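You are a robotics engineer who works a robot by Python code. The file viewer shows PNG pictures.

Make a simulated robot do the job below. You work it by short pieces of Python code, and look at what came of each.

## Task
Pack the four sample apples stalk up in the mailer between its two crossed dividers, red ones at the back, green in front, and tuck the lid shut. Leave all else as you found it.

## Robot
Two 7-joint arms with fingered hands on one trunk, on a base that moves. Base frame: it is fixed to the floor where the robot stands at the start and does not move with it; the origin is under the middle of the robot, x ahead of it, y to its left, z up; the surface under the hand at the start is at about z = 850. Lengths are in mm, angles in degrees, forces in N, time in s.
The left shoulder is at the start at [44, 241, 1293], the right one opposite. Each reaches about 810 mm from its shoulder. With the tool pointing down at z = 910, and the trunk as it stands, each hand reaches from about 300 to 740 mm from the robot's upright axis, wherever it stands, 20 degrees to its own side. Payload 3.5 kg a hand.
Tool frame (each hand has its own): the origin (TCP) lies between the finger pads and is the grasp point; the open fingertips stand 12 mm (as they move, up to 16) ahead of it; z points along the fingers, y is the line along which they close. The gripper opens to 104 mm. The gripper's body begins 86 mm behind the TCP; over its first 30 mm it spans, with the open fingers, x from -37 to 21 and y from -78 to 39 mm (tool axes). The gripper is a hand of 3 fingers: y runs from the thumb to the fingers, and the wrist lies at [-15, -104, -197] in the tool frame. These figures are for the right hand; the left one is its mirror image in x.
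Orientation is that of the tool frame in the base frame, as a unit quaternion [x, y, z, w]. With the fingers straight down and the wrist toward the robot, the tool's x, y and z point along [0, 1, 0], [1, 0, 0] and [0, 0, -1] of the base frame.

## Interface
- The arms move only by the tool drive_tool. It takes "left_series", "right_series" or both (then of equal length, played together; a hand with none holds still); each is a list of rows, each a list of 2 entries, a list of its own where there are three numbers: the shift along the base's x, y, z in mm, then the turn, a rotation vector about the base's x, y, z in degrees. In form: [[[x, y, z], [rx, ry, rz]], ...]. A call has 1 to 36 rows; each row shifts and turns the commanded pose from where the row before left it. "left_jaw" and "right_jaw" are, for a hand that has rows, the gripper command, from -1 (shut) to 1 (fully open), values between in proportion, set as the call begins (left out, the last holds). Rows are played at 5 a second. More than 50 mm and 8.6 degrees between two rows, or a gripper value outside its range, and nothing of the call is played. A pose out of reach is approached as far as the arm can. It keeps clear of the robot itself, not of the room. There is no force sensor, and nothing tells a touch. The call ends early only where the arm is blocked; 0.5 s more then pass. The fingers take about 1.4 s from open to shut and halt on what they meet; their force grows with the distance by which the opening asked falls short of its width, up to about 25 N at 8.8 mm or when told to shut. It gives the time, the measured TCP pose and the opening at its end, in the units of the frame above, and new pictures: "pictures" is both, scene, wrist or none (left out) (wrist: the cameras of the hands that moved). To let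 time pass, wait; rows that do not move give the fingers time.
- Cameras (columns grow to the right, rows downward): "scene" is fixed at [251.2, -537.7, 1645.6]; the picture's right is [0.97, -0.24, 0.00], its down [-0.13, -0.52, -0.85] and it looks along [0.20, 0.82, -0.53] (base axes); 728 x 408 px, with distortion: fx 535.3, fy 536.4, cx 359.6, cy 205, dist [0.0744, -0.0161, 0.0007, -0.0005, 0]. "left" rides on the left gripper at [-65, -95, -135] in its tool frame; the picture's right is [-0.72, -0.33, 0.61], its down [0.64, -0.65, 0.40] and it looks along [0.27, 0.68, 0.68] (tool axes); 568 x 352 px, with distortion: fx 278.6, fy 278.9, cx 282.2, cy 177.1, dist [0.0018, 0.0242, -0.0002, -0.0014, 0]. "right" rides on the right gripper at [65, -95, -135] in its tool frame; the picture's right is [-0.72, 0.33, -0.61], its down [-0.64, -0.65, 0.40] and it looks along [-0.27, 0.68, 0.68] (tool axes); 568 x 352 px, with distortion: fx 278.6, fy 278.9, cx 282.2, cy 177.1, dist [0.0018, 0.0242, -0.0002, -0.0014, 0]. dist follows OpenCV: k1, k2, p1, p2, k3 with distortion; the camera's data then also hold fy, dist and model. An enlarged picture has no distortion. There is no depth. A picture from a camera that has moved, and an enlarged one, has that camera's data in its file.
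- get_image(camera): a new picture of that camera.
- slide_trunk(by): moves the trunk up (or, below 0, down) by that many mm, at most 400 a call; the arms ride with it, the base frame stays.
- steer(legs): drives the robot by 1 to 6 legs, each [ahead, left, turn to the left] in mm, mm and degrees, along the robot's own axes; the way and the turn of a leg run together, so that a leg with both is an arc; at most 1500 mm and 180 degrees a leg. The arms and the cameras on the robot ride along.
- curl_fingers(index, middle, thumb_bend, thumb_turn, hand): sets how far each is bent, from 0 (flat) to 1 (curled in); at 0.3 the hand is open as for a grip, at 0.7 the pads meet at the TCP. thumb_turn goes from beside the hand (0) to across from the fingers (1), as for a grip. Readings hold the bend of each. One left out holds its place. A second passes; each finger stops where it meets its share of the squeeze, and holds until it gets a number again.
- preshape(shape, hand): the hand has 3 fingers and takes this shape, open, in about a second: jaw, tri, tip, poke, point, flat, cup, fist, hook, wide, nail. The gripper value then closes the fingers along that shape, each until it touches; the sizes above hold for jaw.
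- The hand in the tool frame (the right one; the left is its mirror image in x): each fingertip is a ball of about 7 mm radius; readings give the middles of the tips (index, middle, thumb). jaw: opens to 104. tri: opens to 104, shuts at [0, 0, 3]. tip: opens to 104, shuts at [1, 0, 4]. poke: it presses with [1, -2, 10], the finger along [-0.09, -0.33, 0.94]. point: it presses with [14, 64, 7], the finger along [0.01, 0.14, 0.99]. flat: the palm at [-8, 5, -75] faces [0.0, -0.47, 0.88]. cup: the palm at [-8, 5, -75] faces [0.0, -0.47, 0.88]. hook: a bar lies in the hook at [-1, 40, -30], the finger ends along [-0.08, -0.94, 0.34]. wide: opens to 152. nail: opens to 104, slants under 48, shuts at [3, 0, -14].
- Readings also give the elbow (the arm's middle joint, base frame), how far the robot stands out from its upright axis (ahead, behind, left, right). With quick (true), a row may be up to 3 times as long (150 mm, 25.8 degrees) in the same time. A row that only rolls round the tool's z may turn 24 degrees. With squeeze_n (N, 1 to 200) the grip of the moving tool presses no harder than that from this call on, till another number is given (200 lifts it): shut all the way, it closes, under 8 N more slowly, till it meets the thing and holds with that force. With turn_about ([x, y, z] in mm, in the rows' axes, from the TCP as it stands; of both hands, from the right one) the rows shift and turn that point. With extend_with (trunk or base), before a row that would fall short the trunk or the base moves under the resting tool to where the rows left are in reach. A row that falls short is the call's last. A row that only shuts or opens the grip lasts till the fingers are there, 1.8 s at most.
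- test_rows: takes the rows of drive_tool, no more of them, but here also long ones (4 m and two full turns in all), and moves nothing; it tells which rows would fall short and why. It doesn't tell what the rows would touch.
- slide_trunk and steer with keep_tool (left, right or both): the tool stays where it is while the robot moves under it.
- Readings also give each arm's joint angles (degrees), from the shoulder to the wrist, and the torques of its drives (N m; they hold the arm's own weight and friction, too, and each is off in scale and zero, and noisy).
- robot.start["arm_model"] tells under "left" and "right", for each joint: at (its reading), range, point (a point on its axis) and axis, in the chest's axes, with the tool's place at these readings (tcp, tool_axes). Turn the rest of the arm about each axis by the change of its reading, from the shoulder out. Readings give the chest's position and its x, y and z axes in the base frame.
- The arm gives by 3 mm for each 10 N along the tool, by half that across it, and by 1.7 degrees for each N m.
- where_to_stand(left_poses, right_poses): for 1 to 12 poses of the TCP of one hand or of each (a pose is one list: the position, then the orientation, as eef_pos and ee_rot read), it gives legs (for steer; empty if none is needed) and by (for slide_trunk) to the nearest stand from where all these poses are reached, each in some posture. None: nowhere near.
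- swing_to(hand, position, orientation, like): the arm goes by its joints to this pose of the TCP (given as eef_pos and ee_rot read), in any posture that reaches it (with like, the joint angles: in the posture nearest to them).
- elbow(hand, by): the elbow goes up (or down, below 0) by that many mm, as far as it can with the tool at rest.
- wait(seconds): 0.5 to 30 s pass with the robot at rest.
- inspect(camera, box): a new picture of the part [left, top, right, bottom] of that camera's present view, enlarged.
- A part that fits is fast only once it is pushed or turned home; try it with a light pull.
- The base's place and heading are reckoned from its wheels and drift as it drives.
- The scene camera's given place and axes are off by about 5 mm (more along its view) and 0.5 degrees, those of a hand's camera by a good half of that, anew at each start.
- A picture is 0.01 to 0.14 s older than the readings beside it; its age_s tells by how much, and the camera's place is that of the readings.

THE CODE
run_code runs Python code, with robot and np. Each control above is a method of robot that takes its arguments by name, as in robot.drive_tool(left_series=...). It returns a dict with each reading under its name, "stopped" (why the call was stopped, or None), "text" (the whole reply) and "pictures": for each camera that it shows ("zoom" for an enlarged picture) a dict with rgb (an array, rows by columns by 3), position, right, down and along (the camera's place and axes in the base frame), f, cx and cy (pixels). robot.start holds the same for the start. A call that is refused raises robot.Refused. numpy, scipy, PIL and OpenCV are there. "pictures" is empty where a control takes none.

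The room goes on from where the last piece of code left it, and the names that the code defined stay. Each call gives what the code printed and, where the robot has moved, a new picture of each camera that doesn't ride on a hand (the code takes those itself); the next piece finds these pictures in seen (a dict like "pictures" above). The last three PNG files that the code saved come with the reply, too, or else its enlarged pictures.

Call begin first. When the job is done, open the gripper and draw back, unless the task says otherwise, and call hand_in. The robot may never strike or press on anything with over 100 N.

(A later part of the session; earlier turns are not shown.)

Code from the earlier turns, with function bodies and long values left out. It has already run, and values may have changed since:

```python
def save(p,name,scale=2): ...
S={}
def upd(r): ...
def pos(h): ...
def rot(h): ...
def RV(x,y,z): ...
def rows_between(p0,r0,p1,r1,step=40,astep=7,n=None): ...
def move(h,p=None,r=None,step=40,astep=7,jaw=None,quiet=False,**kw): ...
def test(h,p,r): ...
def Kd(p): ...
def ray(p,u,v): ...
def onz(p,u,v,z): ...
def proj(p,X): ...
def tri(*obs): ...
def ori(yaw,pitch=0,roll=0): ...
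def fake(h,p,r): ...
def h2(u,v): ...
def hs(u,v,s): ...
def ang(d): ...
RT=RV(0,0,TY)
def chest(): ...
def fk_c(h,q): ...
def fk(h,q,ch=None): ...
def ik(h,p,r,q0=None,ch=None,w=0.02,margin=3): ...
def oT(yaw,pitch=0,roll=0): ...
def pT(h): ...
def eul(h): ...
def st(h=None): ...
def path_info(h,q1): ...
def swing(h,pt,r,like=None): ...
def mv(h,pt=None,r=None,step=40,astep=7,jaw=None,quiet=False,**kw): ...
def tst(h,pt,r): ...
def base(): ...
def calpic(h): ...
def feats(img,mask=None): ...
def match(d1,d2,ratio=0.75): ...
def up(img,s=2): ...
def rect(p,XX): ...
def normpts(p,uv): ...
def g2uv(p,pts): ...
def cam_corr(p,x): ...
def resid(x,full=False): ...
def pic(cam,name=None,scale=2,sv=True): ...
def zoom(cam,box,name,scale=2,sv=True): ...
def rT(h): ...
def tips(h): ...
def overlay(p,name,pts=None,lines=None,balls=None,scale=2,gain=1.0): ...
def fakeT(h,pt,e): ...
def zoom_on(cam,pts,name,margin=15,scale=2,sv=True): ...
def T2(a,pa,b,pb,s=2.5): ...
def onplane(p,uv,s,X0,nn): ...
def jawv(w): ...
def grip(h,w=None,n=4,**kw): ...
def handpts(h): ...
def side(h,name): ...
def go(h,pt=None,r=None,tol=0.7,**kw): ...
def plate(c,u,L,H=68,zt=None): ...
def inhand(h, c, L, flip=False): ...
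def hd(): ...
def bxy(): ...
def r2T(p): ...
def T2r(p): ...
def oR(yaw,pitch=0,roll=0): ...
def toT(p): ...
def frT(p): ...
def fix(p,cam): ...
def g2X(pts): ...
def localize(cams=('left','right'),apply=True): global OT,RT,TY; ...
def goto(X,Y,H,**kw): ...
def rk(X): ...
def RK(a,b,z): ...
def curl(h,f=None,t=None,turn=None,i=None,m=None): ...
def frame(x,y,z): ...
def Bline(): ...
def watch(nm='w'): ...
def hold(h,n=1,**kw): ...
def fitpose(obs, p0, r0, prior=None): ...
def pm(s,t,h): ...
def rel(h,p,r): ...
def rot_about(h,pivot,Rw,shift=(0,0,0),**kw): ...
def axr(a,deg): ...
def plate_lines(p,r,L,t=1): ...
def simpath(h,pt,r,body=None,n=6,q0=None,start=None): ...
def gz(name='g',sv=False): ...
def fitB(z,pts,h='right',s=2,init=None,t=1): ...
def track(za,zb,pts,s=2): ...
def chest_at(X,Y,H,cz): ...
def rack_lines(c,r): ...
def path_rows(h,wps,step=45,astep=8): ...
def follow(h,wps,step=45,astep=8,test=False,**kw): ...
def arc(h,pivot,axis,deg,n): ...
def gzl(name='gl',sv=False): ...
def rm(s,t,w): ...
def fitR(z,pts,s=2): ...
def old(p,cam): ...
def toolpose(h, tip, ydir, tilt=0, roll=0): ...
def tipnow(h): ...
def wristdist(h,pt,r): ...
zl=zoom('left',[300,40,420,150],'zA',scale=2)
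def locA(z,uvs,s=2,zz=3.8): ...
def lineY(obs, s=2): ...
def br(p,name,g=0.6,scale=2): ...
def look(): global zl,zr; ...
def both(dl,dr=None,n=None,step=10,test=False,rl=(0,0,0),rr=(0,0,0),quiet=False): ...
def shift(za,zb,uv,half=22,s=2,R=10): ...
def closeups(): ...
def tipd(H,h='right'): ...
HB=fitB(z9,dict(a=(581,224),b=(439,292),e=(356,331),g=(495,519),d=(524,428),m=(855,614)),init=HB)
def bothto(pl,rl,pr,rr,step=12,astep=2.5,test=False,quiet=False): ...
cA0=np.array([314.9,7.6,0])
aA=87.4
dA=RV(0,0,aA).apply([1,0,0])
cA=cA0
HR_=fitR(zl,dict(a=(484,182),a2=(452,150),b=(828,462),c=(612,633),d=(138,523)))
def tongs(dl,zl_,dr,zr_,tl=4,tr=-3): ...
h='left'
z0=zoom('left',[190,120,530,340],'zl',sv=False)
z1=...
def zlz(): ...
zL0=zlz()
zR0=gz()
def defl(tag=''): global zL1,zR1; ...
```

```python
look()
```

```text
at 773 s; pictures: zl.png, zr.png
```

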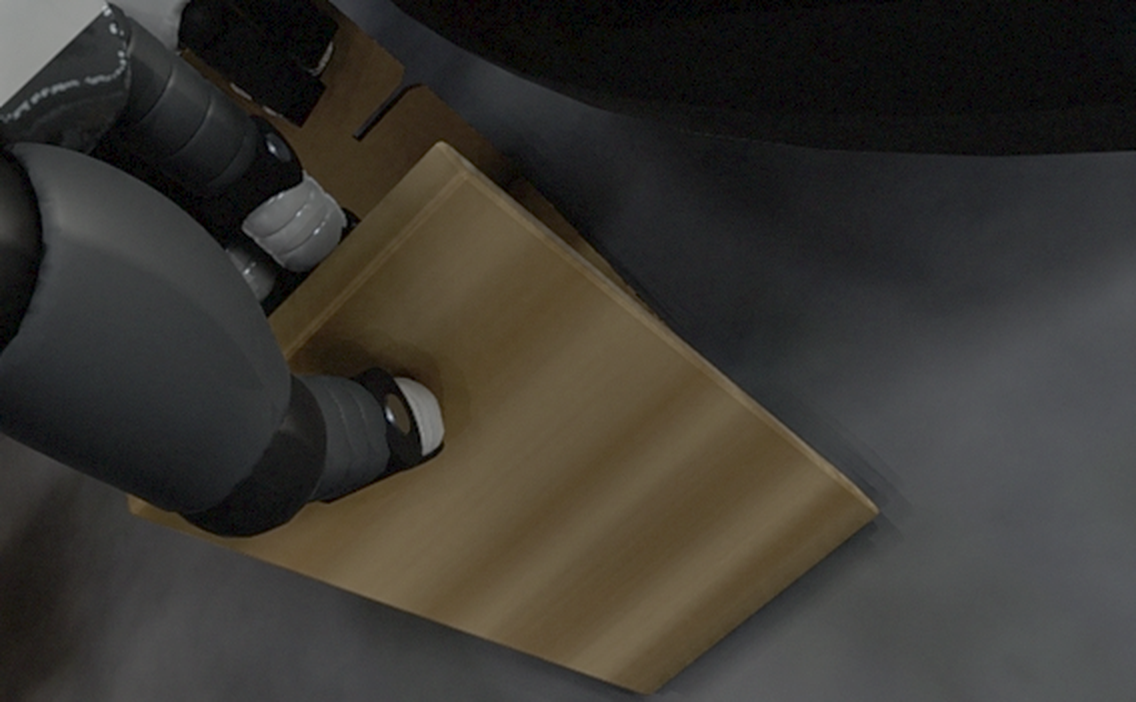

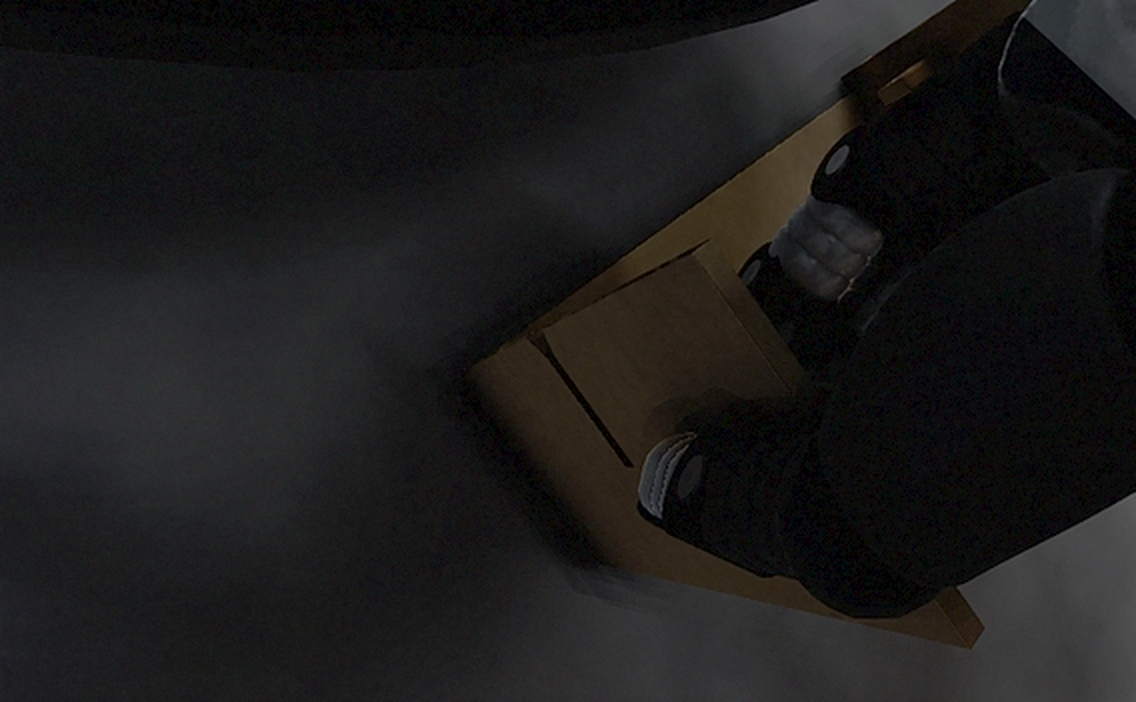

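```python
HR0=HR_
HR_=fitR(zl,dict(a=(468,174),a2=(441,141),b=(878,512),c=(649,694),d=(134,511)))
tl_,rl_=tipnow('left'); print(tl_,rl_.as_matrix().T)
lean=np.degrees(np.arcsin(-rl_.apply([1,0,0])@dA)); print('rack lean in',lean)
print('B lean in',np.degrees(np.arcsin(tipnow('right')[1].apply([1,0,0])@dA)))
for tilt in (2,4,6):
    pt,r=toolpose('left',tl_[0],aA+180,tilt,0); print(tilt,pt,wristdist('left',pt,r))
```

```text
fit rms 1.45 max 2.8
rack in hand: centre [ -3.72 -16.53  75.59] long [-0.03 -0.17  0.98] width [-0.99  0.12 -0.01] tip [ -6.97 -33.22 172.1 ]
[[320.31 112.53   3.52]
 [276.84 114.22   3.54]
 [363.78 110.83   3.5 ]] [[ 0.    0.05 -1.  ]
 [-0.04 -1.   -0.05]
 [-1.    0.04  0.  ]]
rack lean in -2.8750632938313703
B lean in 2.959981306328061
2 [321.18 115.09 178.91] 583.7881420644995
4 [321.45 121.2  178.72] 588.1547260939918
6 [321.73 127.3  178.31] 593.1725271559712
at 773 s; pictures: none, as the robot has not moved
```

```python
zL0=zlz(); zR0=gz()
def defl(tag=''):
    global zL1,zR1
    zL1=zlz(); zR1=gz()
    g=(tipnow('left')[0][0]-tipnow('right')[0][0])@dA-5.9-182
    print(tag,'gap %.1f'%g,'z',np.round([tipnow('left')[0][0][2],tipnow('right')[0][0][2]],1),'L',shift(zL0,zL1,(465,172),half=10,R=18),shift(zL0,zL1,(868,510),half=8,R=18),'R',shift(zR0,zR1,(520,421),half=9,R=18),shift(zR0,zR1,(440,308),half=9,R=18))
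both([0,0,0.6],[0,0,0],quiet=True); defl('up')
both([0,0,0.6],[0,0,0],quiet=True); defl('up')
both([0,0,0],dA*3,quiet=True); defl('push')
a=zoom_on('right',[cA0+dA*95+[-45,0,0],cA0+dA*110+[-25,0,10],cA0+dA*85+[-25,0,0]],'ca',margin=3,sv=False); br(a,'ca',g=0.45)
b=zoom_on('left',[cA0-dA*85+[-45,0,0],cA0-dA*95+[-25,0,10],cA0-dA*75+[-25,0,0]],'cb',margin=3,sv=False); br(b,'cb',g=0.4)
```

```text
up gap 3.8 z [3.8 0.9] L [2.65 3.22 0.96] [-7.16 -4.77  0.97] R [-1.16  4.75  0.84] [-2.12  2.12  0.94]
up gap 2.7 z [4.6 1. ] L [3.38 1.62 0.97] [-5.93 -5.98  0.98] R [-3.08  2.92  0.81] [-2.94  1.9   0.93]
push gap 1.1 z [4.5 0.5] L [3.4  1.57 0.94] [-5.59 -5.45  0.95] R [-6.09  3.28  0.77] [-3.86  4.73  0.91]
at 775 s; pictures: scene, ca.png, cb.png
```

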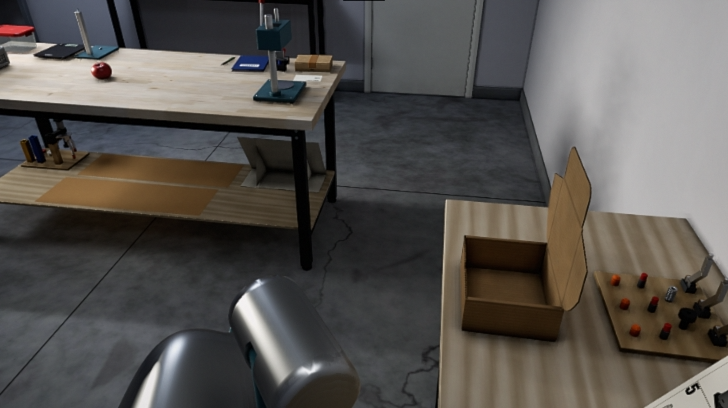

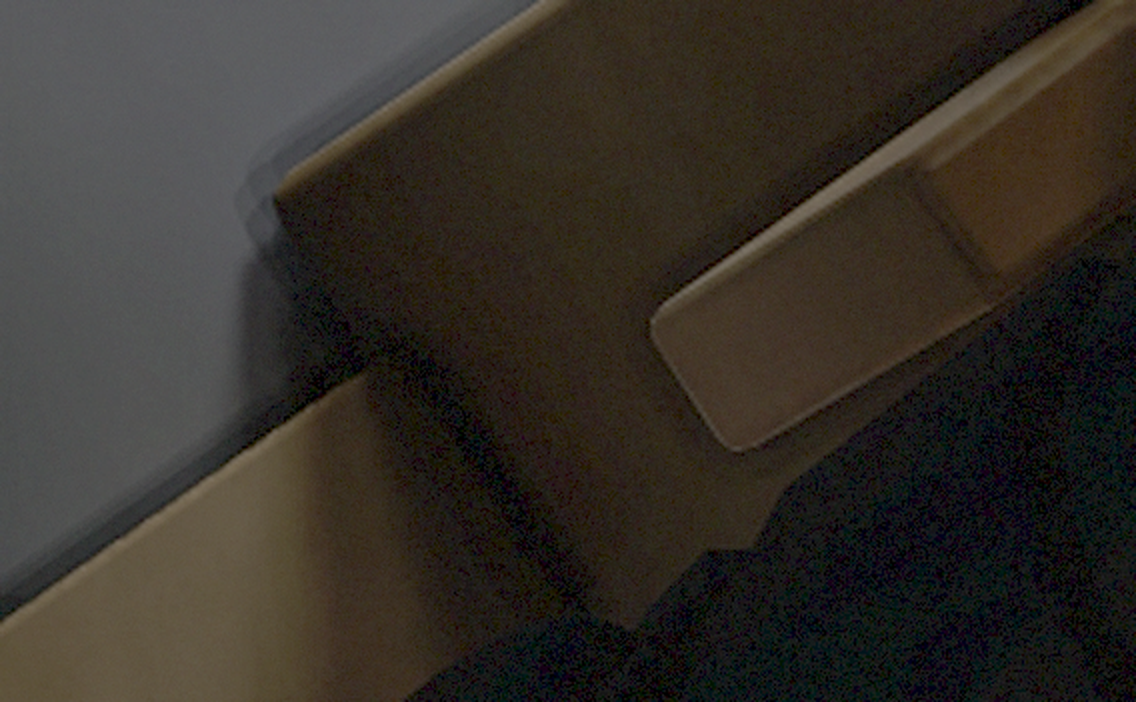

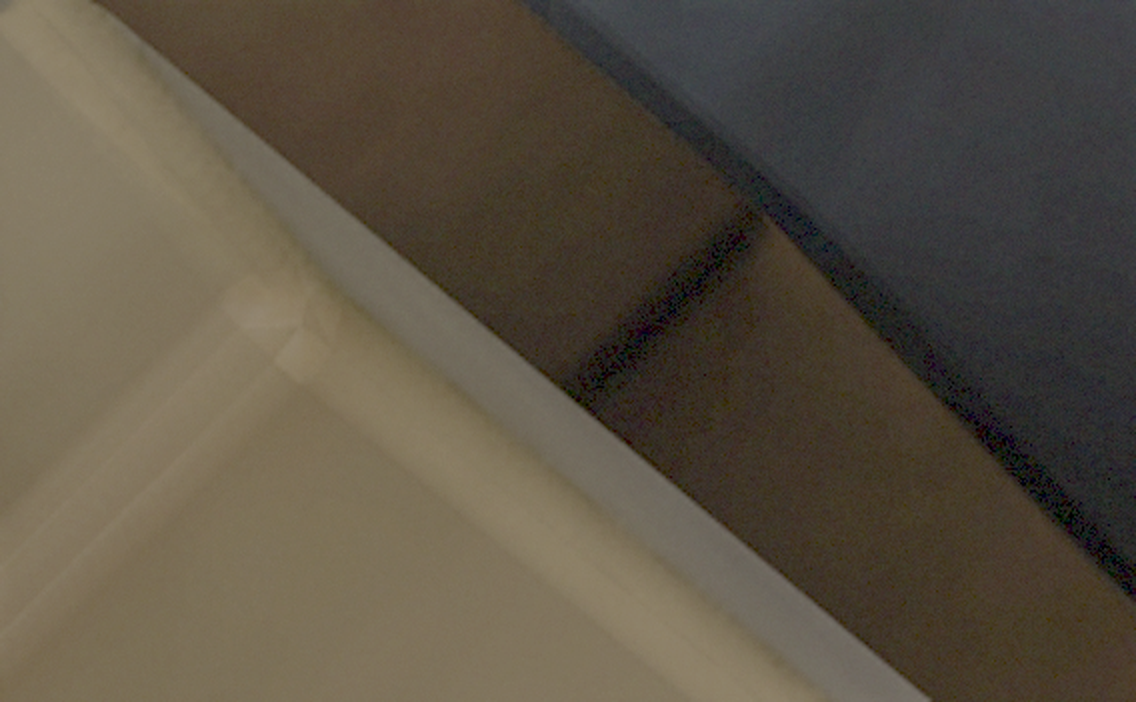

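```python
both([0,0,12],n=6,quiet=True); defl('lift')
closeups()
pl=pic('left',sv=False); pr=pic('right',sv=False); br(pr,'right',g=0.5)
```

```text
lift gap 1.0 z [15.4 13.7] L [2.38 0.88 0.94] [-5.46 -4.51  0.89] R [-4.95  3.9   0.8 ] [-4.91  2.85  0.93]
at 777 s; pictures: scene, close.png, right.png
```

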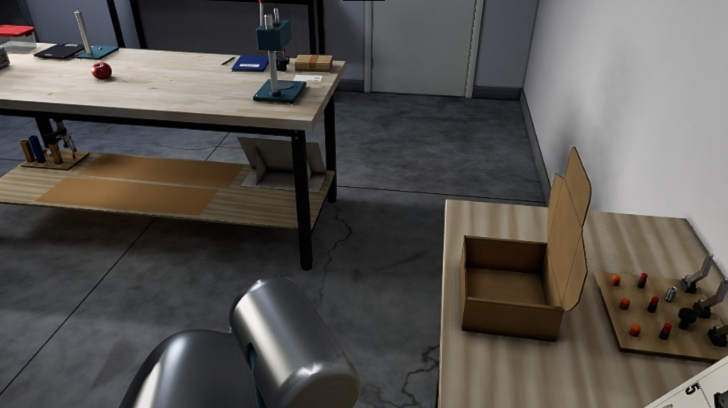

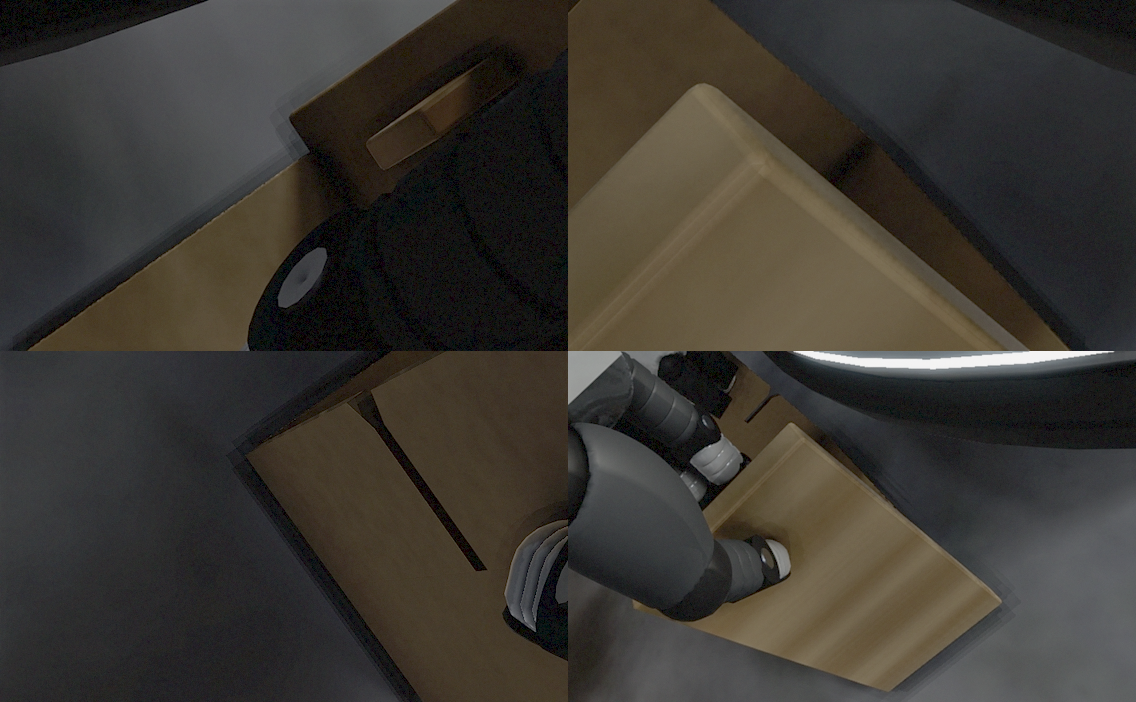

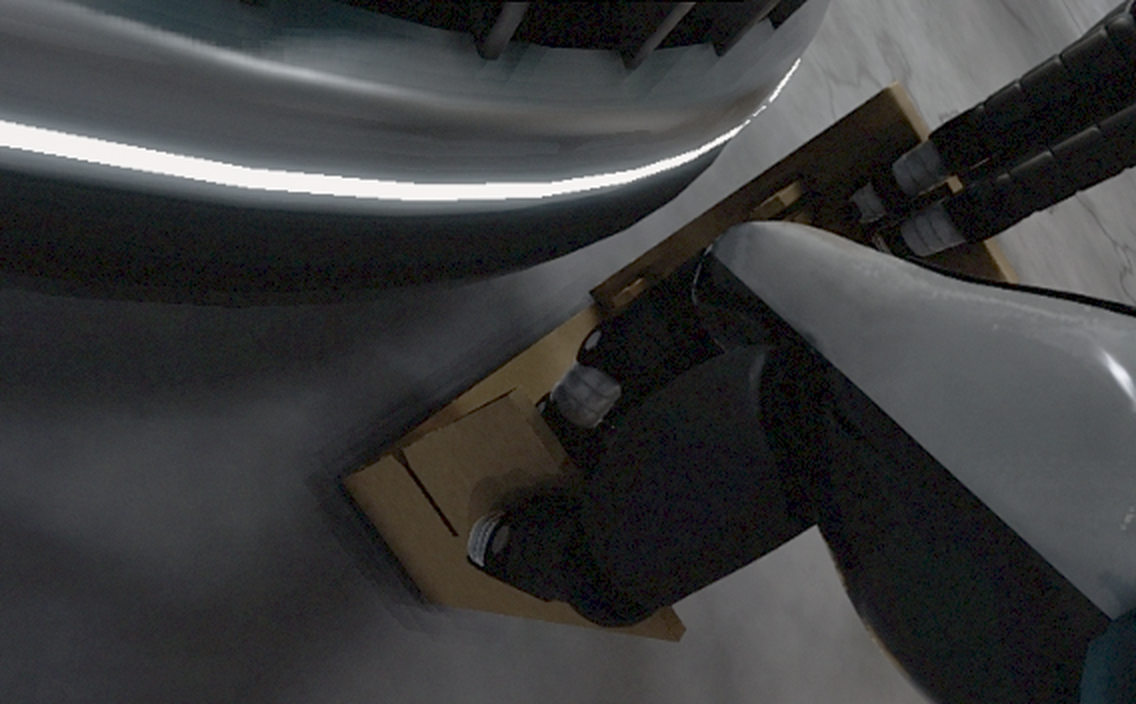

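```python
both(-dA*2+[0,0,5],dA*1+[0,0,5],n=3,quiet=True); defl('sq')
both([0,0,75],n=15,quiet=True); defl('75')
held=lambda: np.hypot(*shift(zR0,zR1,(440,308),half=9,R=18)[:2])>3
if held():
    both([0,0,156],n=22,quiet=True); defl('top')
st()
pr=pic('right',sv=False); br(pr,'right',g=0.5); pl=pic('left',sv=False); br(pl,'left',g=0.5)
```

```text
sq gap -2.1 z [20.3 18.7] L [5.25 0.87 0.94] [ 0.97 17.07  0.76] R [-4.19  7.34  0.9 ] [-8.04  9.05  0.91]
75 gap -1.9 z [96.6 93.7] L [5.91 2.01 0.86] [ 6.94 14.09  0.4 ] R [-1.03  4.13  0.81] [-6.53 12.55  0.71]
top gap -3.3 z [253.1 250. ] L [18.   15.12  0.7 ] [-18.   -10.56   0.44] R [-1.09  4.41  0.73] [-1.15 18.    0.48]
left T [319.4  98.9 428.1] ypr [-99.3   6.8   1.5] w 4.2 q [54, 36, -82, 116, 58, -49, -45] elb [226. 472. 662.] stop None
right T [303.3 -63.7 372.9] ypr [105.2 -10.8   1.7] w 4.4 q [19, 48, -60, 124, -152, 54, 150] elb [ 291. -383.  678.] stop None
at 786 s; pictures: scene, right.png, left.png
```

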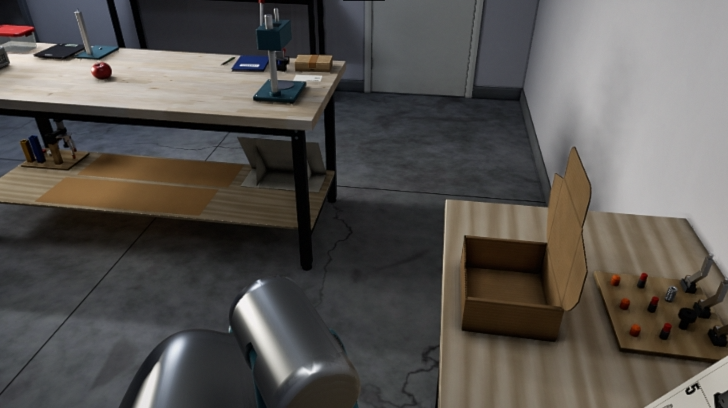

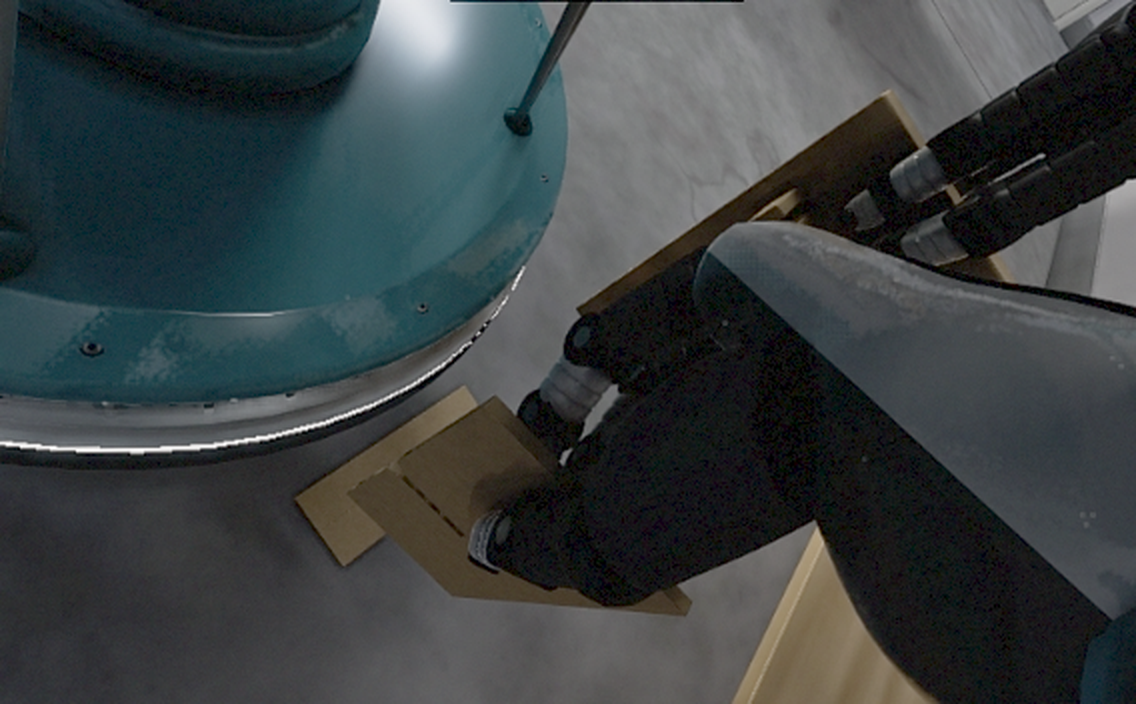

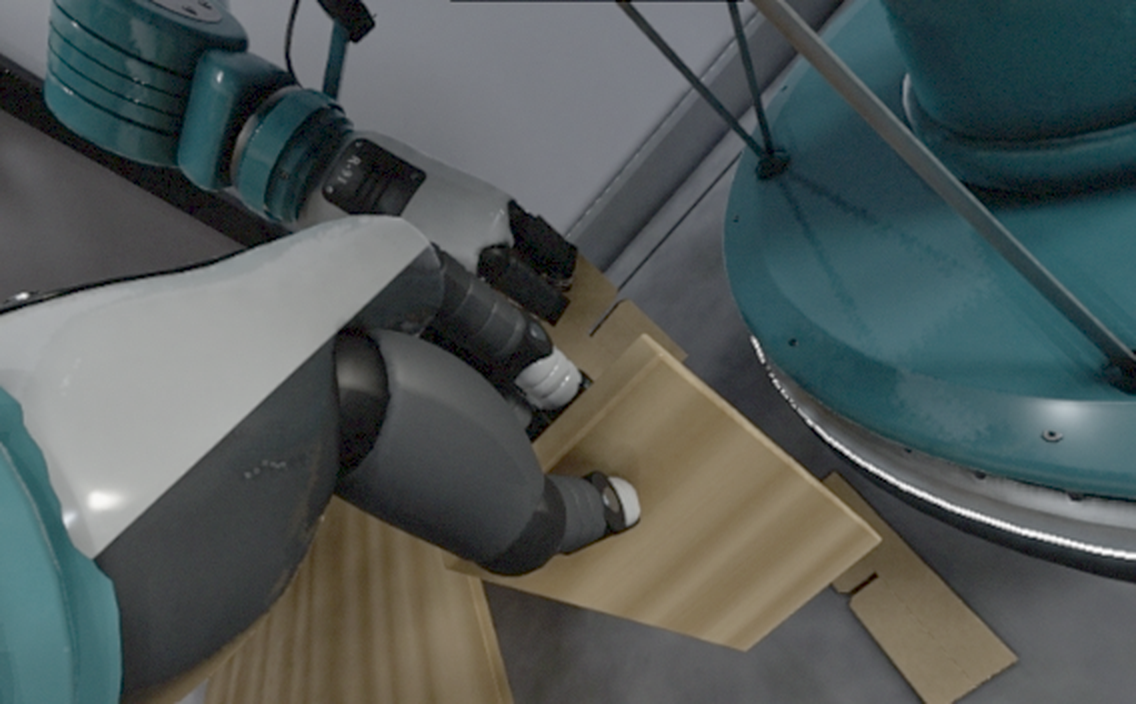

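```python
print(S['right_fingertips'],S['right_bend'],S['left_fingertips'],S['left_bend'])
look(); z9=gz(); br(z9,'g')
print(locA(pr,[(295,497),(342,567),(465,385)])); print(locA(pl,[(832,473),(1018,659)]))
```

```text
[[5.4, -7.2, -5.8], [-9.8, -12.2, -17.1], [1.2, -22.9, 4.5]] [0.77, 0.81, 0.68, 1.0] [[-6.5, 6.4, 3.0], [11.9, 5.2, 3.6], [1.1, -15.7, 3.5]] [0.7, 0.71, 0.64, 1.0]
[[271.88 -63.73   3.8 ]
 [340.94 -70.18   3.8 ]
 [285.61 118.62   3.8 ]]
[[271.88 -63.73   3.8 ]
 [340.94 -70.18   3.8 ]
 [285.61 118.62   3.8 ]]
[[273.94 -67.2    3.8 ]
 [283.36 116.47   3.8 ]]
[[273.94 -67.2    3.8 ]
 [283.36 116.47   3.8 ]]
at 786 s; pictures: zl.png, zr.png, g.png
```

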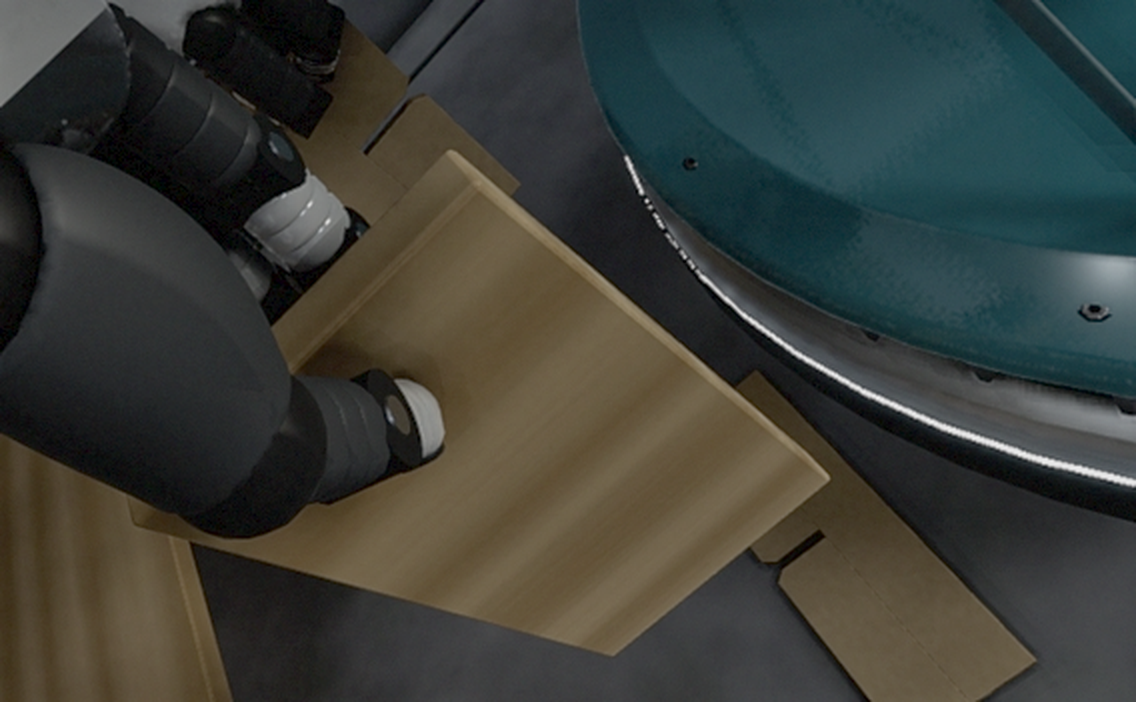

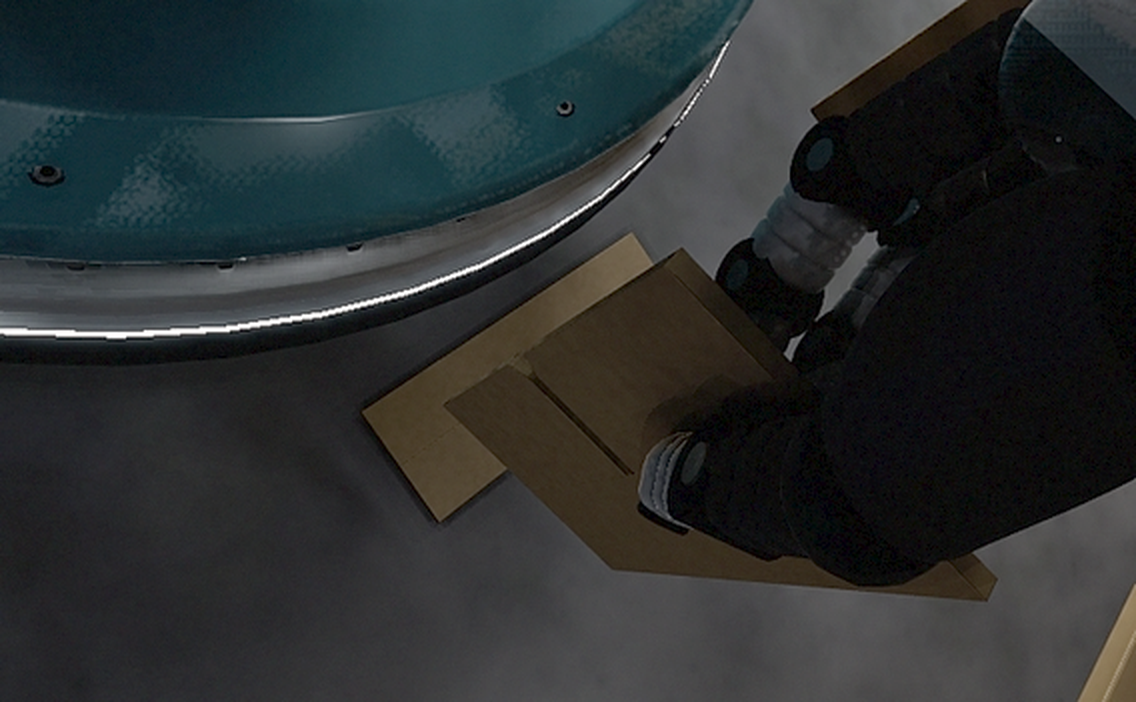

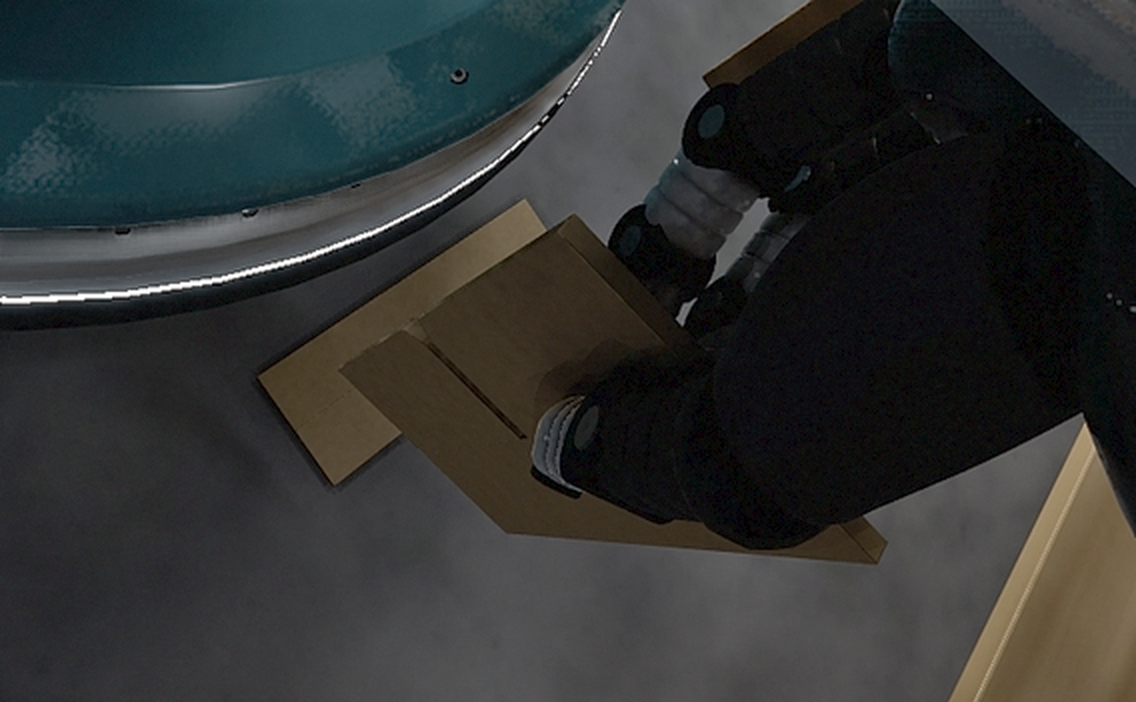

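```python
HB1=HB
HB=fitB(z9,dict(a=(558,228),b=(420,319),e=(339,370),g=(505,532),d=(525,437),m=(877,564)),init=HB); tipd(HB)
HR_=fitR(zl,dict(a=(480,184),a2=(450,150),b=(830,478),c=(612,656),d=(136,521)))
print(tipnow('left')[0],tipnow('right')[0]); print(tipnow('left')[1].as_matrix().T,tipnow('right')[1].as_matrix().T)
print('free gap',(tipnow('left')[0]-tipnow('right')[0])@dA-5.9-182)
```

```text
fit rms 0.91 max 2.7
in hand: centre [-5.91 -7.31 44.01] long [-0.07  0.18  0.98] width [0.98 0.18 0.04] tip [-11.53   7.33 123.47]
tips (s along, n, w) [[-49.6, -7.7, 9.3], [-60.6, -7.5, -6.9], [-42.1, 8.8, 2.8]]
fit rms 1.29 max 2.2
rack in hand: centre [-0.43 -9.58 78.14] long [-0.01 -0.08  1.  ] width [-0.99  0.12  0.  ] tip [ -0.96 -17.55 175.81]
[[322.42  94.81 251.48]
 [278.96  96.33 250.79]
 [365.89  93.3  252.17]] [[315.1  -77.11 249.97]
 [281.27 -80.22 248.56]
 [348.93 -73.99 251.37]]
[[ 0.01 -0.04 -1.  ]
 [-0.04 -1.    0.04]
 [-1.    0.03 -0.02]] [[ 0.04  0.   -1.  ]
 [ 0.09 -1.   -0.  ]
 [-0.99 -0.09 -0.04]]
free gap [-15.82 -11.64 -20.01]
at 786 s; pictures: none, as the robot has not moved
```

```python
cA=cA0=np.array([312.6,24.0,0]); aA=86.4; dA=RV(0,0,aA).apply([1,0,0]); wA=RV(0,0,aA-90).apply([1,0,0])
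def cornerpose(h,cp,tilt,roll,tw=0):
    # cp: the tool's inner, robot-side bottom corner
    H=HB if h=='right' else HR_; L,w,t=(81,34,-1.9) if h=='right' else (98,43.5,4)
    y=RV(0,0,aA+180+tw).apply([1,0,0]); x=np.array([0,0,-1.]); zz=np.cross(x,y)
    Rp=axr(zz,tilt)*axr(y,roll)*frame(x,y,zz); Rt=Rp*H[1].inv()
    return np.array(cp,float)-Rt.apply(H[0]+H[1].apply([L,t,w])),RT*Rt
def cornernow(h):
    H=HB if h=='right' else HR_; L,w,t=(81,34,-1.9) if h=='right' else (98,43.5,4)
    return pT(h)+rT(h).apply(H[0]+H[1].apply([L,t,w]))
for roll in (12,16,20,25):
    a=cornerpose('left',cA+dA*93+wA*18+[0,0,3],3,roll); b=cornerpose('right',cA-dA*93+wA*18+[0,0,0],-2,roll)
    print(roll,a[0],round(wristdist('left',*a)),b[0],round(wristdist('right',*b)))
    for h,pp in (('left',a),('right',b)):
        for off in ([0,0,0],[0,0,70],[60,0,200],[130,0,300],[280,0,300]):
            print('   ',h,off,ik(h,frT(pp[0]+off),pp[1]))
    if roll==16: break
print(robot.start['arm_model']['right'])
```

```text
12 [342.47 125.67 184.47] 562 [327.48 -61.98 126.85] 561
    left [0, 0, 0] (array([  35.44,    8.65,  -57.14,   42.59,   90.76,  -37.6 , -135.48]), np.float64(0.06229125933431345))
    left [0, 0, 70] (array([  41.5 ,   25.25,  -77.2 ,   74.67,   80.96,  -29.33, -100.41]), np.float64(0.030210906226172837))
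    left [60, 0, 200] (array([ 56.7 ,  34.01, -81.02, 101.22,  68.08, -39.21, -67.43]), np.float64(0.008917867367236067))
    left [130, 0, 300] (array([ 67.49,  32.03, -73.06, 106.57,  74.65, -53.  , -60.32]), np.float64(0.00659897977900941))
    left [280, 0, 300] (array([ 76.98,  10.71, -62.48,  64.15,  86.88, -63.79, -85.08]), np.float64(0.023488583604800592))
    right [0, 0, 0] (array([  30.27,   17.37,  -77.12,   43.53, -153.48,   -0.11,  148.23]), np.float64(0.04267514148799395))
    right [0, 0, 70] (array([  17.48,   28.73,  -58.35,   76.69, -161.  ,   19.76,  143.07]), np.float64(0.011221344614072197))
    right [60, 0, 200] (array([  20.39,   44.42,  -55.35,  110.96, -157.11,   42.04,  151.22]), np.float64(0.002002650439114321))
    right [130, 0, 300] (array([  32.71,   52.5 ,  -51.45,  125.13, -141.65,   55.9 ,  152.52]), np.float64(0.0006810022635049272))
    right [280, 0, 300] (array([  49.92,   42.52,  -44.98,   98.07, -120.25,   61.21,  129.15]), np.float64(0.011148450337929912))
16 [329.81 126.47 184.41] 555 [318.67 -61.42 126.7 ] 560
    left [0, 0, 0] (array([  31.4 ,   11.07,  -56.02,   47.37,   91.45,  -34.12, -139.75]), np.float64(0.059230474004460555))
    left [0, 0, 70] (array([  40.88,   27.8 ,  -81.23,   77.66,   79.82,  -22.25, -100.69]), np.float64(0.03683605419210341))
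    left [60, 0, 200] (array([ 55.35,  36.63, -83.47, 105.09,  60.77, -34.51, -64.  ]), np.float64(0.0069923940620379476))
    left [130, 0, 300] (array([ 65.96,  35.03, -74.84, 111.8 ,  68.78, -49.09, -58.01]), np.float64(0.0049632408790813995))
    left [280, 0, 300] (array([ 74.74,  15.39, -64.41,  73.42,  84.64, -58.98, -82.43]), np.float64(0.018609554600627905))
    right [0, 0, 0] (array([  22.65,   15.  ,  -61.74,   44.06, -161.  ,   -0.13,  139.16]), np.float64(0.03450388040179113))
    right [0, 0, 70] (array([   6.64,   21.91,  -42.16,   77.06, -161.  ,   19.79,  125.19]), np.float64(0.020799809848637257))
    right [60, 0, 200] (array([   4.25,   34.54,  -37.37,  112.37, -161.  ,   44.97,  135.4 ]), np.float64(0.03164441354138728))
    right [130, 0, 300] (array([  27.36,   51.61,  -49.76,  127.98, -150.49,   56.02,  154.3 ]), np.float64(0.0007787947127529293))
    right [280, 0, 300] (array([  47.67,   44.65,  -46.63,  103.06, -126.03,   57.57,  133.41]), np.float64(0.00933238131877019))
{'at': [36.99, -6.29, -29.51, 114.71, -8.09, -114.19, 25.93], 'range': [[-66.0, 170.0], [-23.0, 147.0], [-147.0, 147.0], [2.0, 144.0], [-164.0, 164.0], [-115.0, 115.0], [-172.0, 172.0]], 'point': [[20.0, -173.5, 0.0], [20.0, -240.5, 0.0], [74.1, -230.6, -71.8], [219.4, -193.4, -223.2], [274.3, -149.1, -161.6], [341.0, -73.6, -1.3], [377.0, -73.6, -42.9]], 'axis': [[0.0, -1.0, 0.0], [-0.7987, 0.0, -0.6017], [0.5981, 0.1096, -0.7939], [0.4509, -0.865, 0.2202], [0.352, 0.399, 0.8467], [0.331, -0.8992, 0.2862], [0.6544, 0.0002, -0.7561]], 'slides': [False, False, False, False, False, False, False], 'tcp': [458.5, -58.4, -191.1], 'tool_axes': [[-0.0003, 1.0, 0.0], [0.9977, 0.0003, 0.0676], [0.0676, 0.0, -0.9977]]}
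at 786 s; pictures: none, as the robot has not moved
```

```python
def cornerpose(h,cp,tilt,roll,tw=0):
    H=HB if h=='right' else HR_; L,w,t=(81,34,-1.9) if h=='right' else (98,43.5,4)
    w=w*np.sign(roll)
    y=RV(0,0,aA+180+tw).apply([1,0,0]); x=np.array([0,0,-1.]); zz=np.cross(x,y)
    Rp=axr(zz,tilt)*axr(y,roll)*frame(x,y,zz); Rt=Rp*H[1].inv()
    return np.array(cp,float)-Rt.apply(H[0]+H[1].apply([L,t,w])),RT*Rt
QL0=np.array([42,9,-73,40,100,-38,-123.]); QR0=np.array([34,20,-82,44,-85,13,82.])
def evalpath(h,pp,offs):
    q=QL0 if h=='left' else QR0; Q=[];E=[]
    for o in offs:
        q,e=ik(h,frT(pp[0]+o),pp[1],q0=q); Q.append(q);E.append(e)
    Q=np.array(Q); return 'wd %d q5 %d..%d q6 %d..%d q7max %d q4max %d step %.0f err %.1f'%(wristdist(h,*pp),Q[:,4].min(),Q[:,4].max(),Q[:,5].min(),Q[:,5].max(),np.abs(Q[:,6]).max(),Q[:,3].max(),np.abs(np.diff(Q[:5],axis=0)).max(),max(E))
offs=[np.array([0,0,z]) for z in (0,20,40,60,80)]+[np.array([x,0,z]) for x,z in ((30,140),(70,210),(120,290),(190,300),(260,300))]
for dx in (0,40,80):
  for roll in (-15,15):
    for dy in (0,-40):
      s_=np.array([dx,dy,0.])
      a=cornerpose('left',cA+s_+dA*93+wA*(21-3*np.sign(roll))+[0,0,3],3,roll); b=cornerpose('right',cA+s_-dA*93+wA*(21-3*np.sign(roll)),-2,roll)
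      print(dx,dy,roll,'L',evalpath('left',a,offs),'| R',evalpath('right',b,offs))
```

```text
0 0 -15 L wd 612 q5 93..104 q6 -85..-54 q7max 123 q4max 82 step 16 err 25.1 | R wd 595 q5 -99..-66 q6 29..66 q7max 139 q4max 106 step 18 err 11.0
0 -40 -15 L wd 616 q5 91..104 q6 -82..-52 q7max 120 q4max 80 step 22 err 29.0 | R wd 594 q5 -94..-64 q6 29..67 q7max 132 q4max 106 step 19 err 9.8
0 0 15 L wd 556 q5 62..101 q6 -62..-26 q7max 139 q4max 110 step 12 err 0.0 | R wd 559 q5 -82..39 q6 -40..-5 q7max 77 q4max 126 step 32 err 0.0
0 -40 15 L wd 560 q5 55..99 q6 -62..-23 q7max 136 q4max 109 step 14 err 0.0 | R wd 557 q5 -96..39 q6 -34..-10 q7max 102 q4max 127 step 31 err 0.0
40 0 -15 L wd 631 q5 99..107 q6 -83..-55 q7max 121 q4max 69 step 20 err 41.2 | R wd 606 q5 -89..-63 q6 32..68 q7max 133 q4max 98 step 25 err 20.9
40 -40 -15 L wd 636 q5 98..106 q6 -80..-52 q7max 118 q4max 67 step 25 err 45.1 | R wd 605 q5 -87..-61 q6 33..70 q7max 126 q4max 98 step 26 err 19.7
40 0 15 L wd 569 q5 68..104 q6 -62..-28 q7max 143 q4max 102 step 13 err 0.0 | R wd 563 q5 -151..-81 q6 4..73 q7max 126 q4max 121 step 45 err 0.1
40 -40 15 L wd 573 q5 62..103 q6 -60..-26 q7max 142 q4max 100 step 16 err 0.0 | R wd 562 q5 -144..-75 q6 10..72 q7max 122 q4max 122 step 36 err 0.1
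80 0 -15 L wd 652 q5 94..100 q6 -84..-56 q7max 119 q4max 53 step 2 err 67.5 | R wd 620 q5 -79..-61 q6 36..72 q7max 126 q4max 89 step 28 err 32.8
80 -40 -15 L wd 657 q5 102..110 q6 -81..-53 q7max 116 q4max 50 step 2 err 70.8 | R wd 619 q5 -79..-61 q6 39..75 q7max 121 q4max 89 step 24 err 31.6
80 0 15 L wd 585 q5 76..111 q6 -62..-31 q7max 157 q4max 93 step 26 err 2.1 | R wd 570 q5 -147..-76 q6 9..70 q7max 128 q4max 115 step 42 err 0.1
80 -40 15 L wd 589 q5 70..110 q6 -60..-28 q7max 155 q4max 91 step 23 err 5.9 | R wd 568 q5 -140..-72 q6 12..67 q7max 127 q4max 115 step 32 err 0.1
at 786 s; pictures: none, as the robot has not moved
```

```python
for s_ in ([0,0,0],[25,-40,0],[40,-70,0]):
    s_=np.array(s_,float)
    a=cornerpose('left',cA+s_+dA*93+wA*18+[0,0,3],3,15,5); print(s_,'L',evalpath('left',a,offs))
    for roll in (6,9,12):
        b=cornerpose('right',cA+s_-dA*93+wA*17,-2,roll,-5); print('    ',roll,'R',evalpath('right',b,offs))
base(); print([ (k,S[k]) for k in S if 'stand' in k or 'out' in k])
```

```text
[0. 0. 0.] L wd 552 q5 55..102 q6 -60..-22 q7max 137 q4max 113 step 13 err 0.0
     6 R wd 565 q5 -145..-77 q6 9..70 q7max 142 q4max 120 step 39 err 0.0
     9 R wd 562 q5 -150..-81 q6 3..75 q7max 134 q4max 123 step 44 err 0.0
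     12 R wd 560 q5 -77..41 q6 -38..-4 q7max 79 q4max 125 step 29 err 0.0
[ 25. -40.   0.] L wd 564 q5 52..101 q6 -61..-21 q7max 137 q4max 106 step 16 err 0.0
     6 R wd 568 q5 -136..-71 q6 8..63 q7max 143 q4max 117 step 33 err 0.0
     9 R wd 563 q5 -141..-73 q6 12..69 q7max 136 q4max 120 step 32 err 0.0
     12 R wd 561 q5 -144..-75 q6 9..72 q7max 128 q4max 122 step 38 err 0.0
[ 40. -70.   0.] L wd 574 q5 50..103 q6 -59..-21 q7max 141 q4max 101 step 20 err 0.0
     6 R wd 572 q5 -128..-67 q6 8..60 q7max 139 q4max 114 step 26 err 0.0
     9 R wd 567 q5 -134..-68 q6 9..63 q7max 137 q4max 117 step 32 err 0.0
     12 R wd 563 q5 -70..92 q6 -23..14 q7max 62 q4max 120 step 23 err 0.0
base T [26.08 14.34] 13.436513655314986 out [420.0, 240.0, 457.0, 520.0] chest z 905.0
[('stands out', [420.0, 240.0, 457.0, 520.0]), ("right joints allow a turn about the tool's z of", [10.0, -120.0]), ("left joints allow a turn about the tool's z of", [190.0, -90.0]), ('left hand out of reach, approached as far as the arm can', 'row 1 (row 1: the arm is stretched; short by 29.0 mm and 5.0 degrees)'), ('right hand out of reach, approached as far as the arm can', 'row 1')]
at 786 s; pictures: none, as the robot has not moved
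```

```python
b0=bxy(); goto(b0[0]-25,b0[1]+40,hd()); st()
RL,RR=15,10
def ctongs(dl,zl_,dr,zr_,tl=3,tr=-2,xl=18,xr=16):
    return (*cornerpose('left',cA+dA*dl+wA*xl+[0,0,zl_],tl,RL,5),*cornerpose('right',cA-dA*dr+wA*xr+[0,0,zr_],tr,RR,-5))
bothto(*ctongs(115,160,115,160),test=True)
bothto(*ctongs(115,160,115,160))
bothto(*ctongs(115,50,115,50))
look(); pl=pic('left',sv=False); pr=pic('right',sv=False); br(pr,'right',g=0.5)
```

```text
base T [-1.89 55.89] 13.436513655314986 out [420.0, 240.0, 457.0, 520.0] chest z 907.1
left T [294.3 138.9 428.1] ypr [-99.3   6.8   1.5] w 4.5 q [54, 36, -82, 116, 58, -49, -45] elb [202. 510. 662.] stop None
right T [279.7 -23.6 372.5] ypr [105.2 -10.8   1.7] w 4.4 q [19, 48, -60, 124, -152, 54, 150] elb [ 264. -340.  675.] stop None
every row is in reach
left fingertips at the last pose, as now bent (base frame): [[354.0, -1.0, 336.0], [369.0, -8.0, 340.0], [371.0, 15.0, 336.0]]
right fingertips at the last pose, as now bent (base frame): [[256.0, -213.0, 294.0], [268.0, -222.0, 308.0], [255.0, -232.0, 286.0]]
rows 10 time 2.7 [] gap [  3.9  233.41  54.1 ]
left T [333.1 148.2 340.2] ypr [-96.8   5.9  15.4] w 4.5 q [48, 33, -84, 99, 51, -28, -58] elb [184. 494. 644.] stop None
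right T [329.2 -85.2 286.1] ypr [ 90.  -10.2  -6.5] w 4.4 q [4, 44, -41, 103, -150, 31, 138] elb [ 211. -339.  678.] stop None
rows 10 time 2.4 [] gap [  4.94 234.28  52.1 ]
left T [333.  148.4 231.3] ypr [-96.9   5.4  15.6] w 4.5 q [48, 20, -91, 65, 97, -15, -107] elb [206. 432. 620.] stop None
right T [328.  -85.9 179.2] ypr [89.5 -9.9 -6.2] w 4.4 q [22, 34, -62, 68, -130, 10, 123] elb [ 255. -280.  632.] stop None
at 792 s; pictures: scene, zl.png, zr.png, right.png
```

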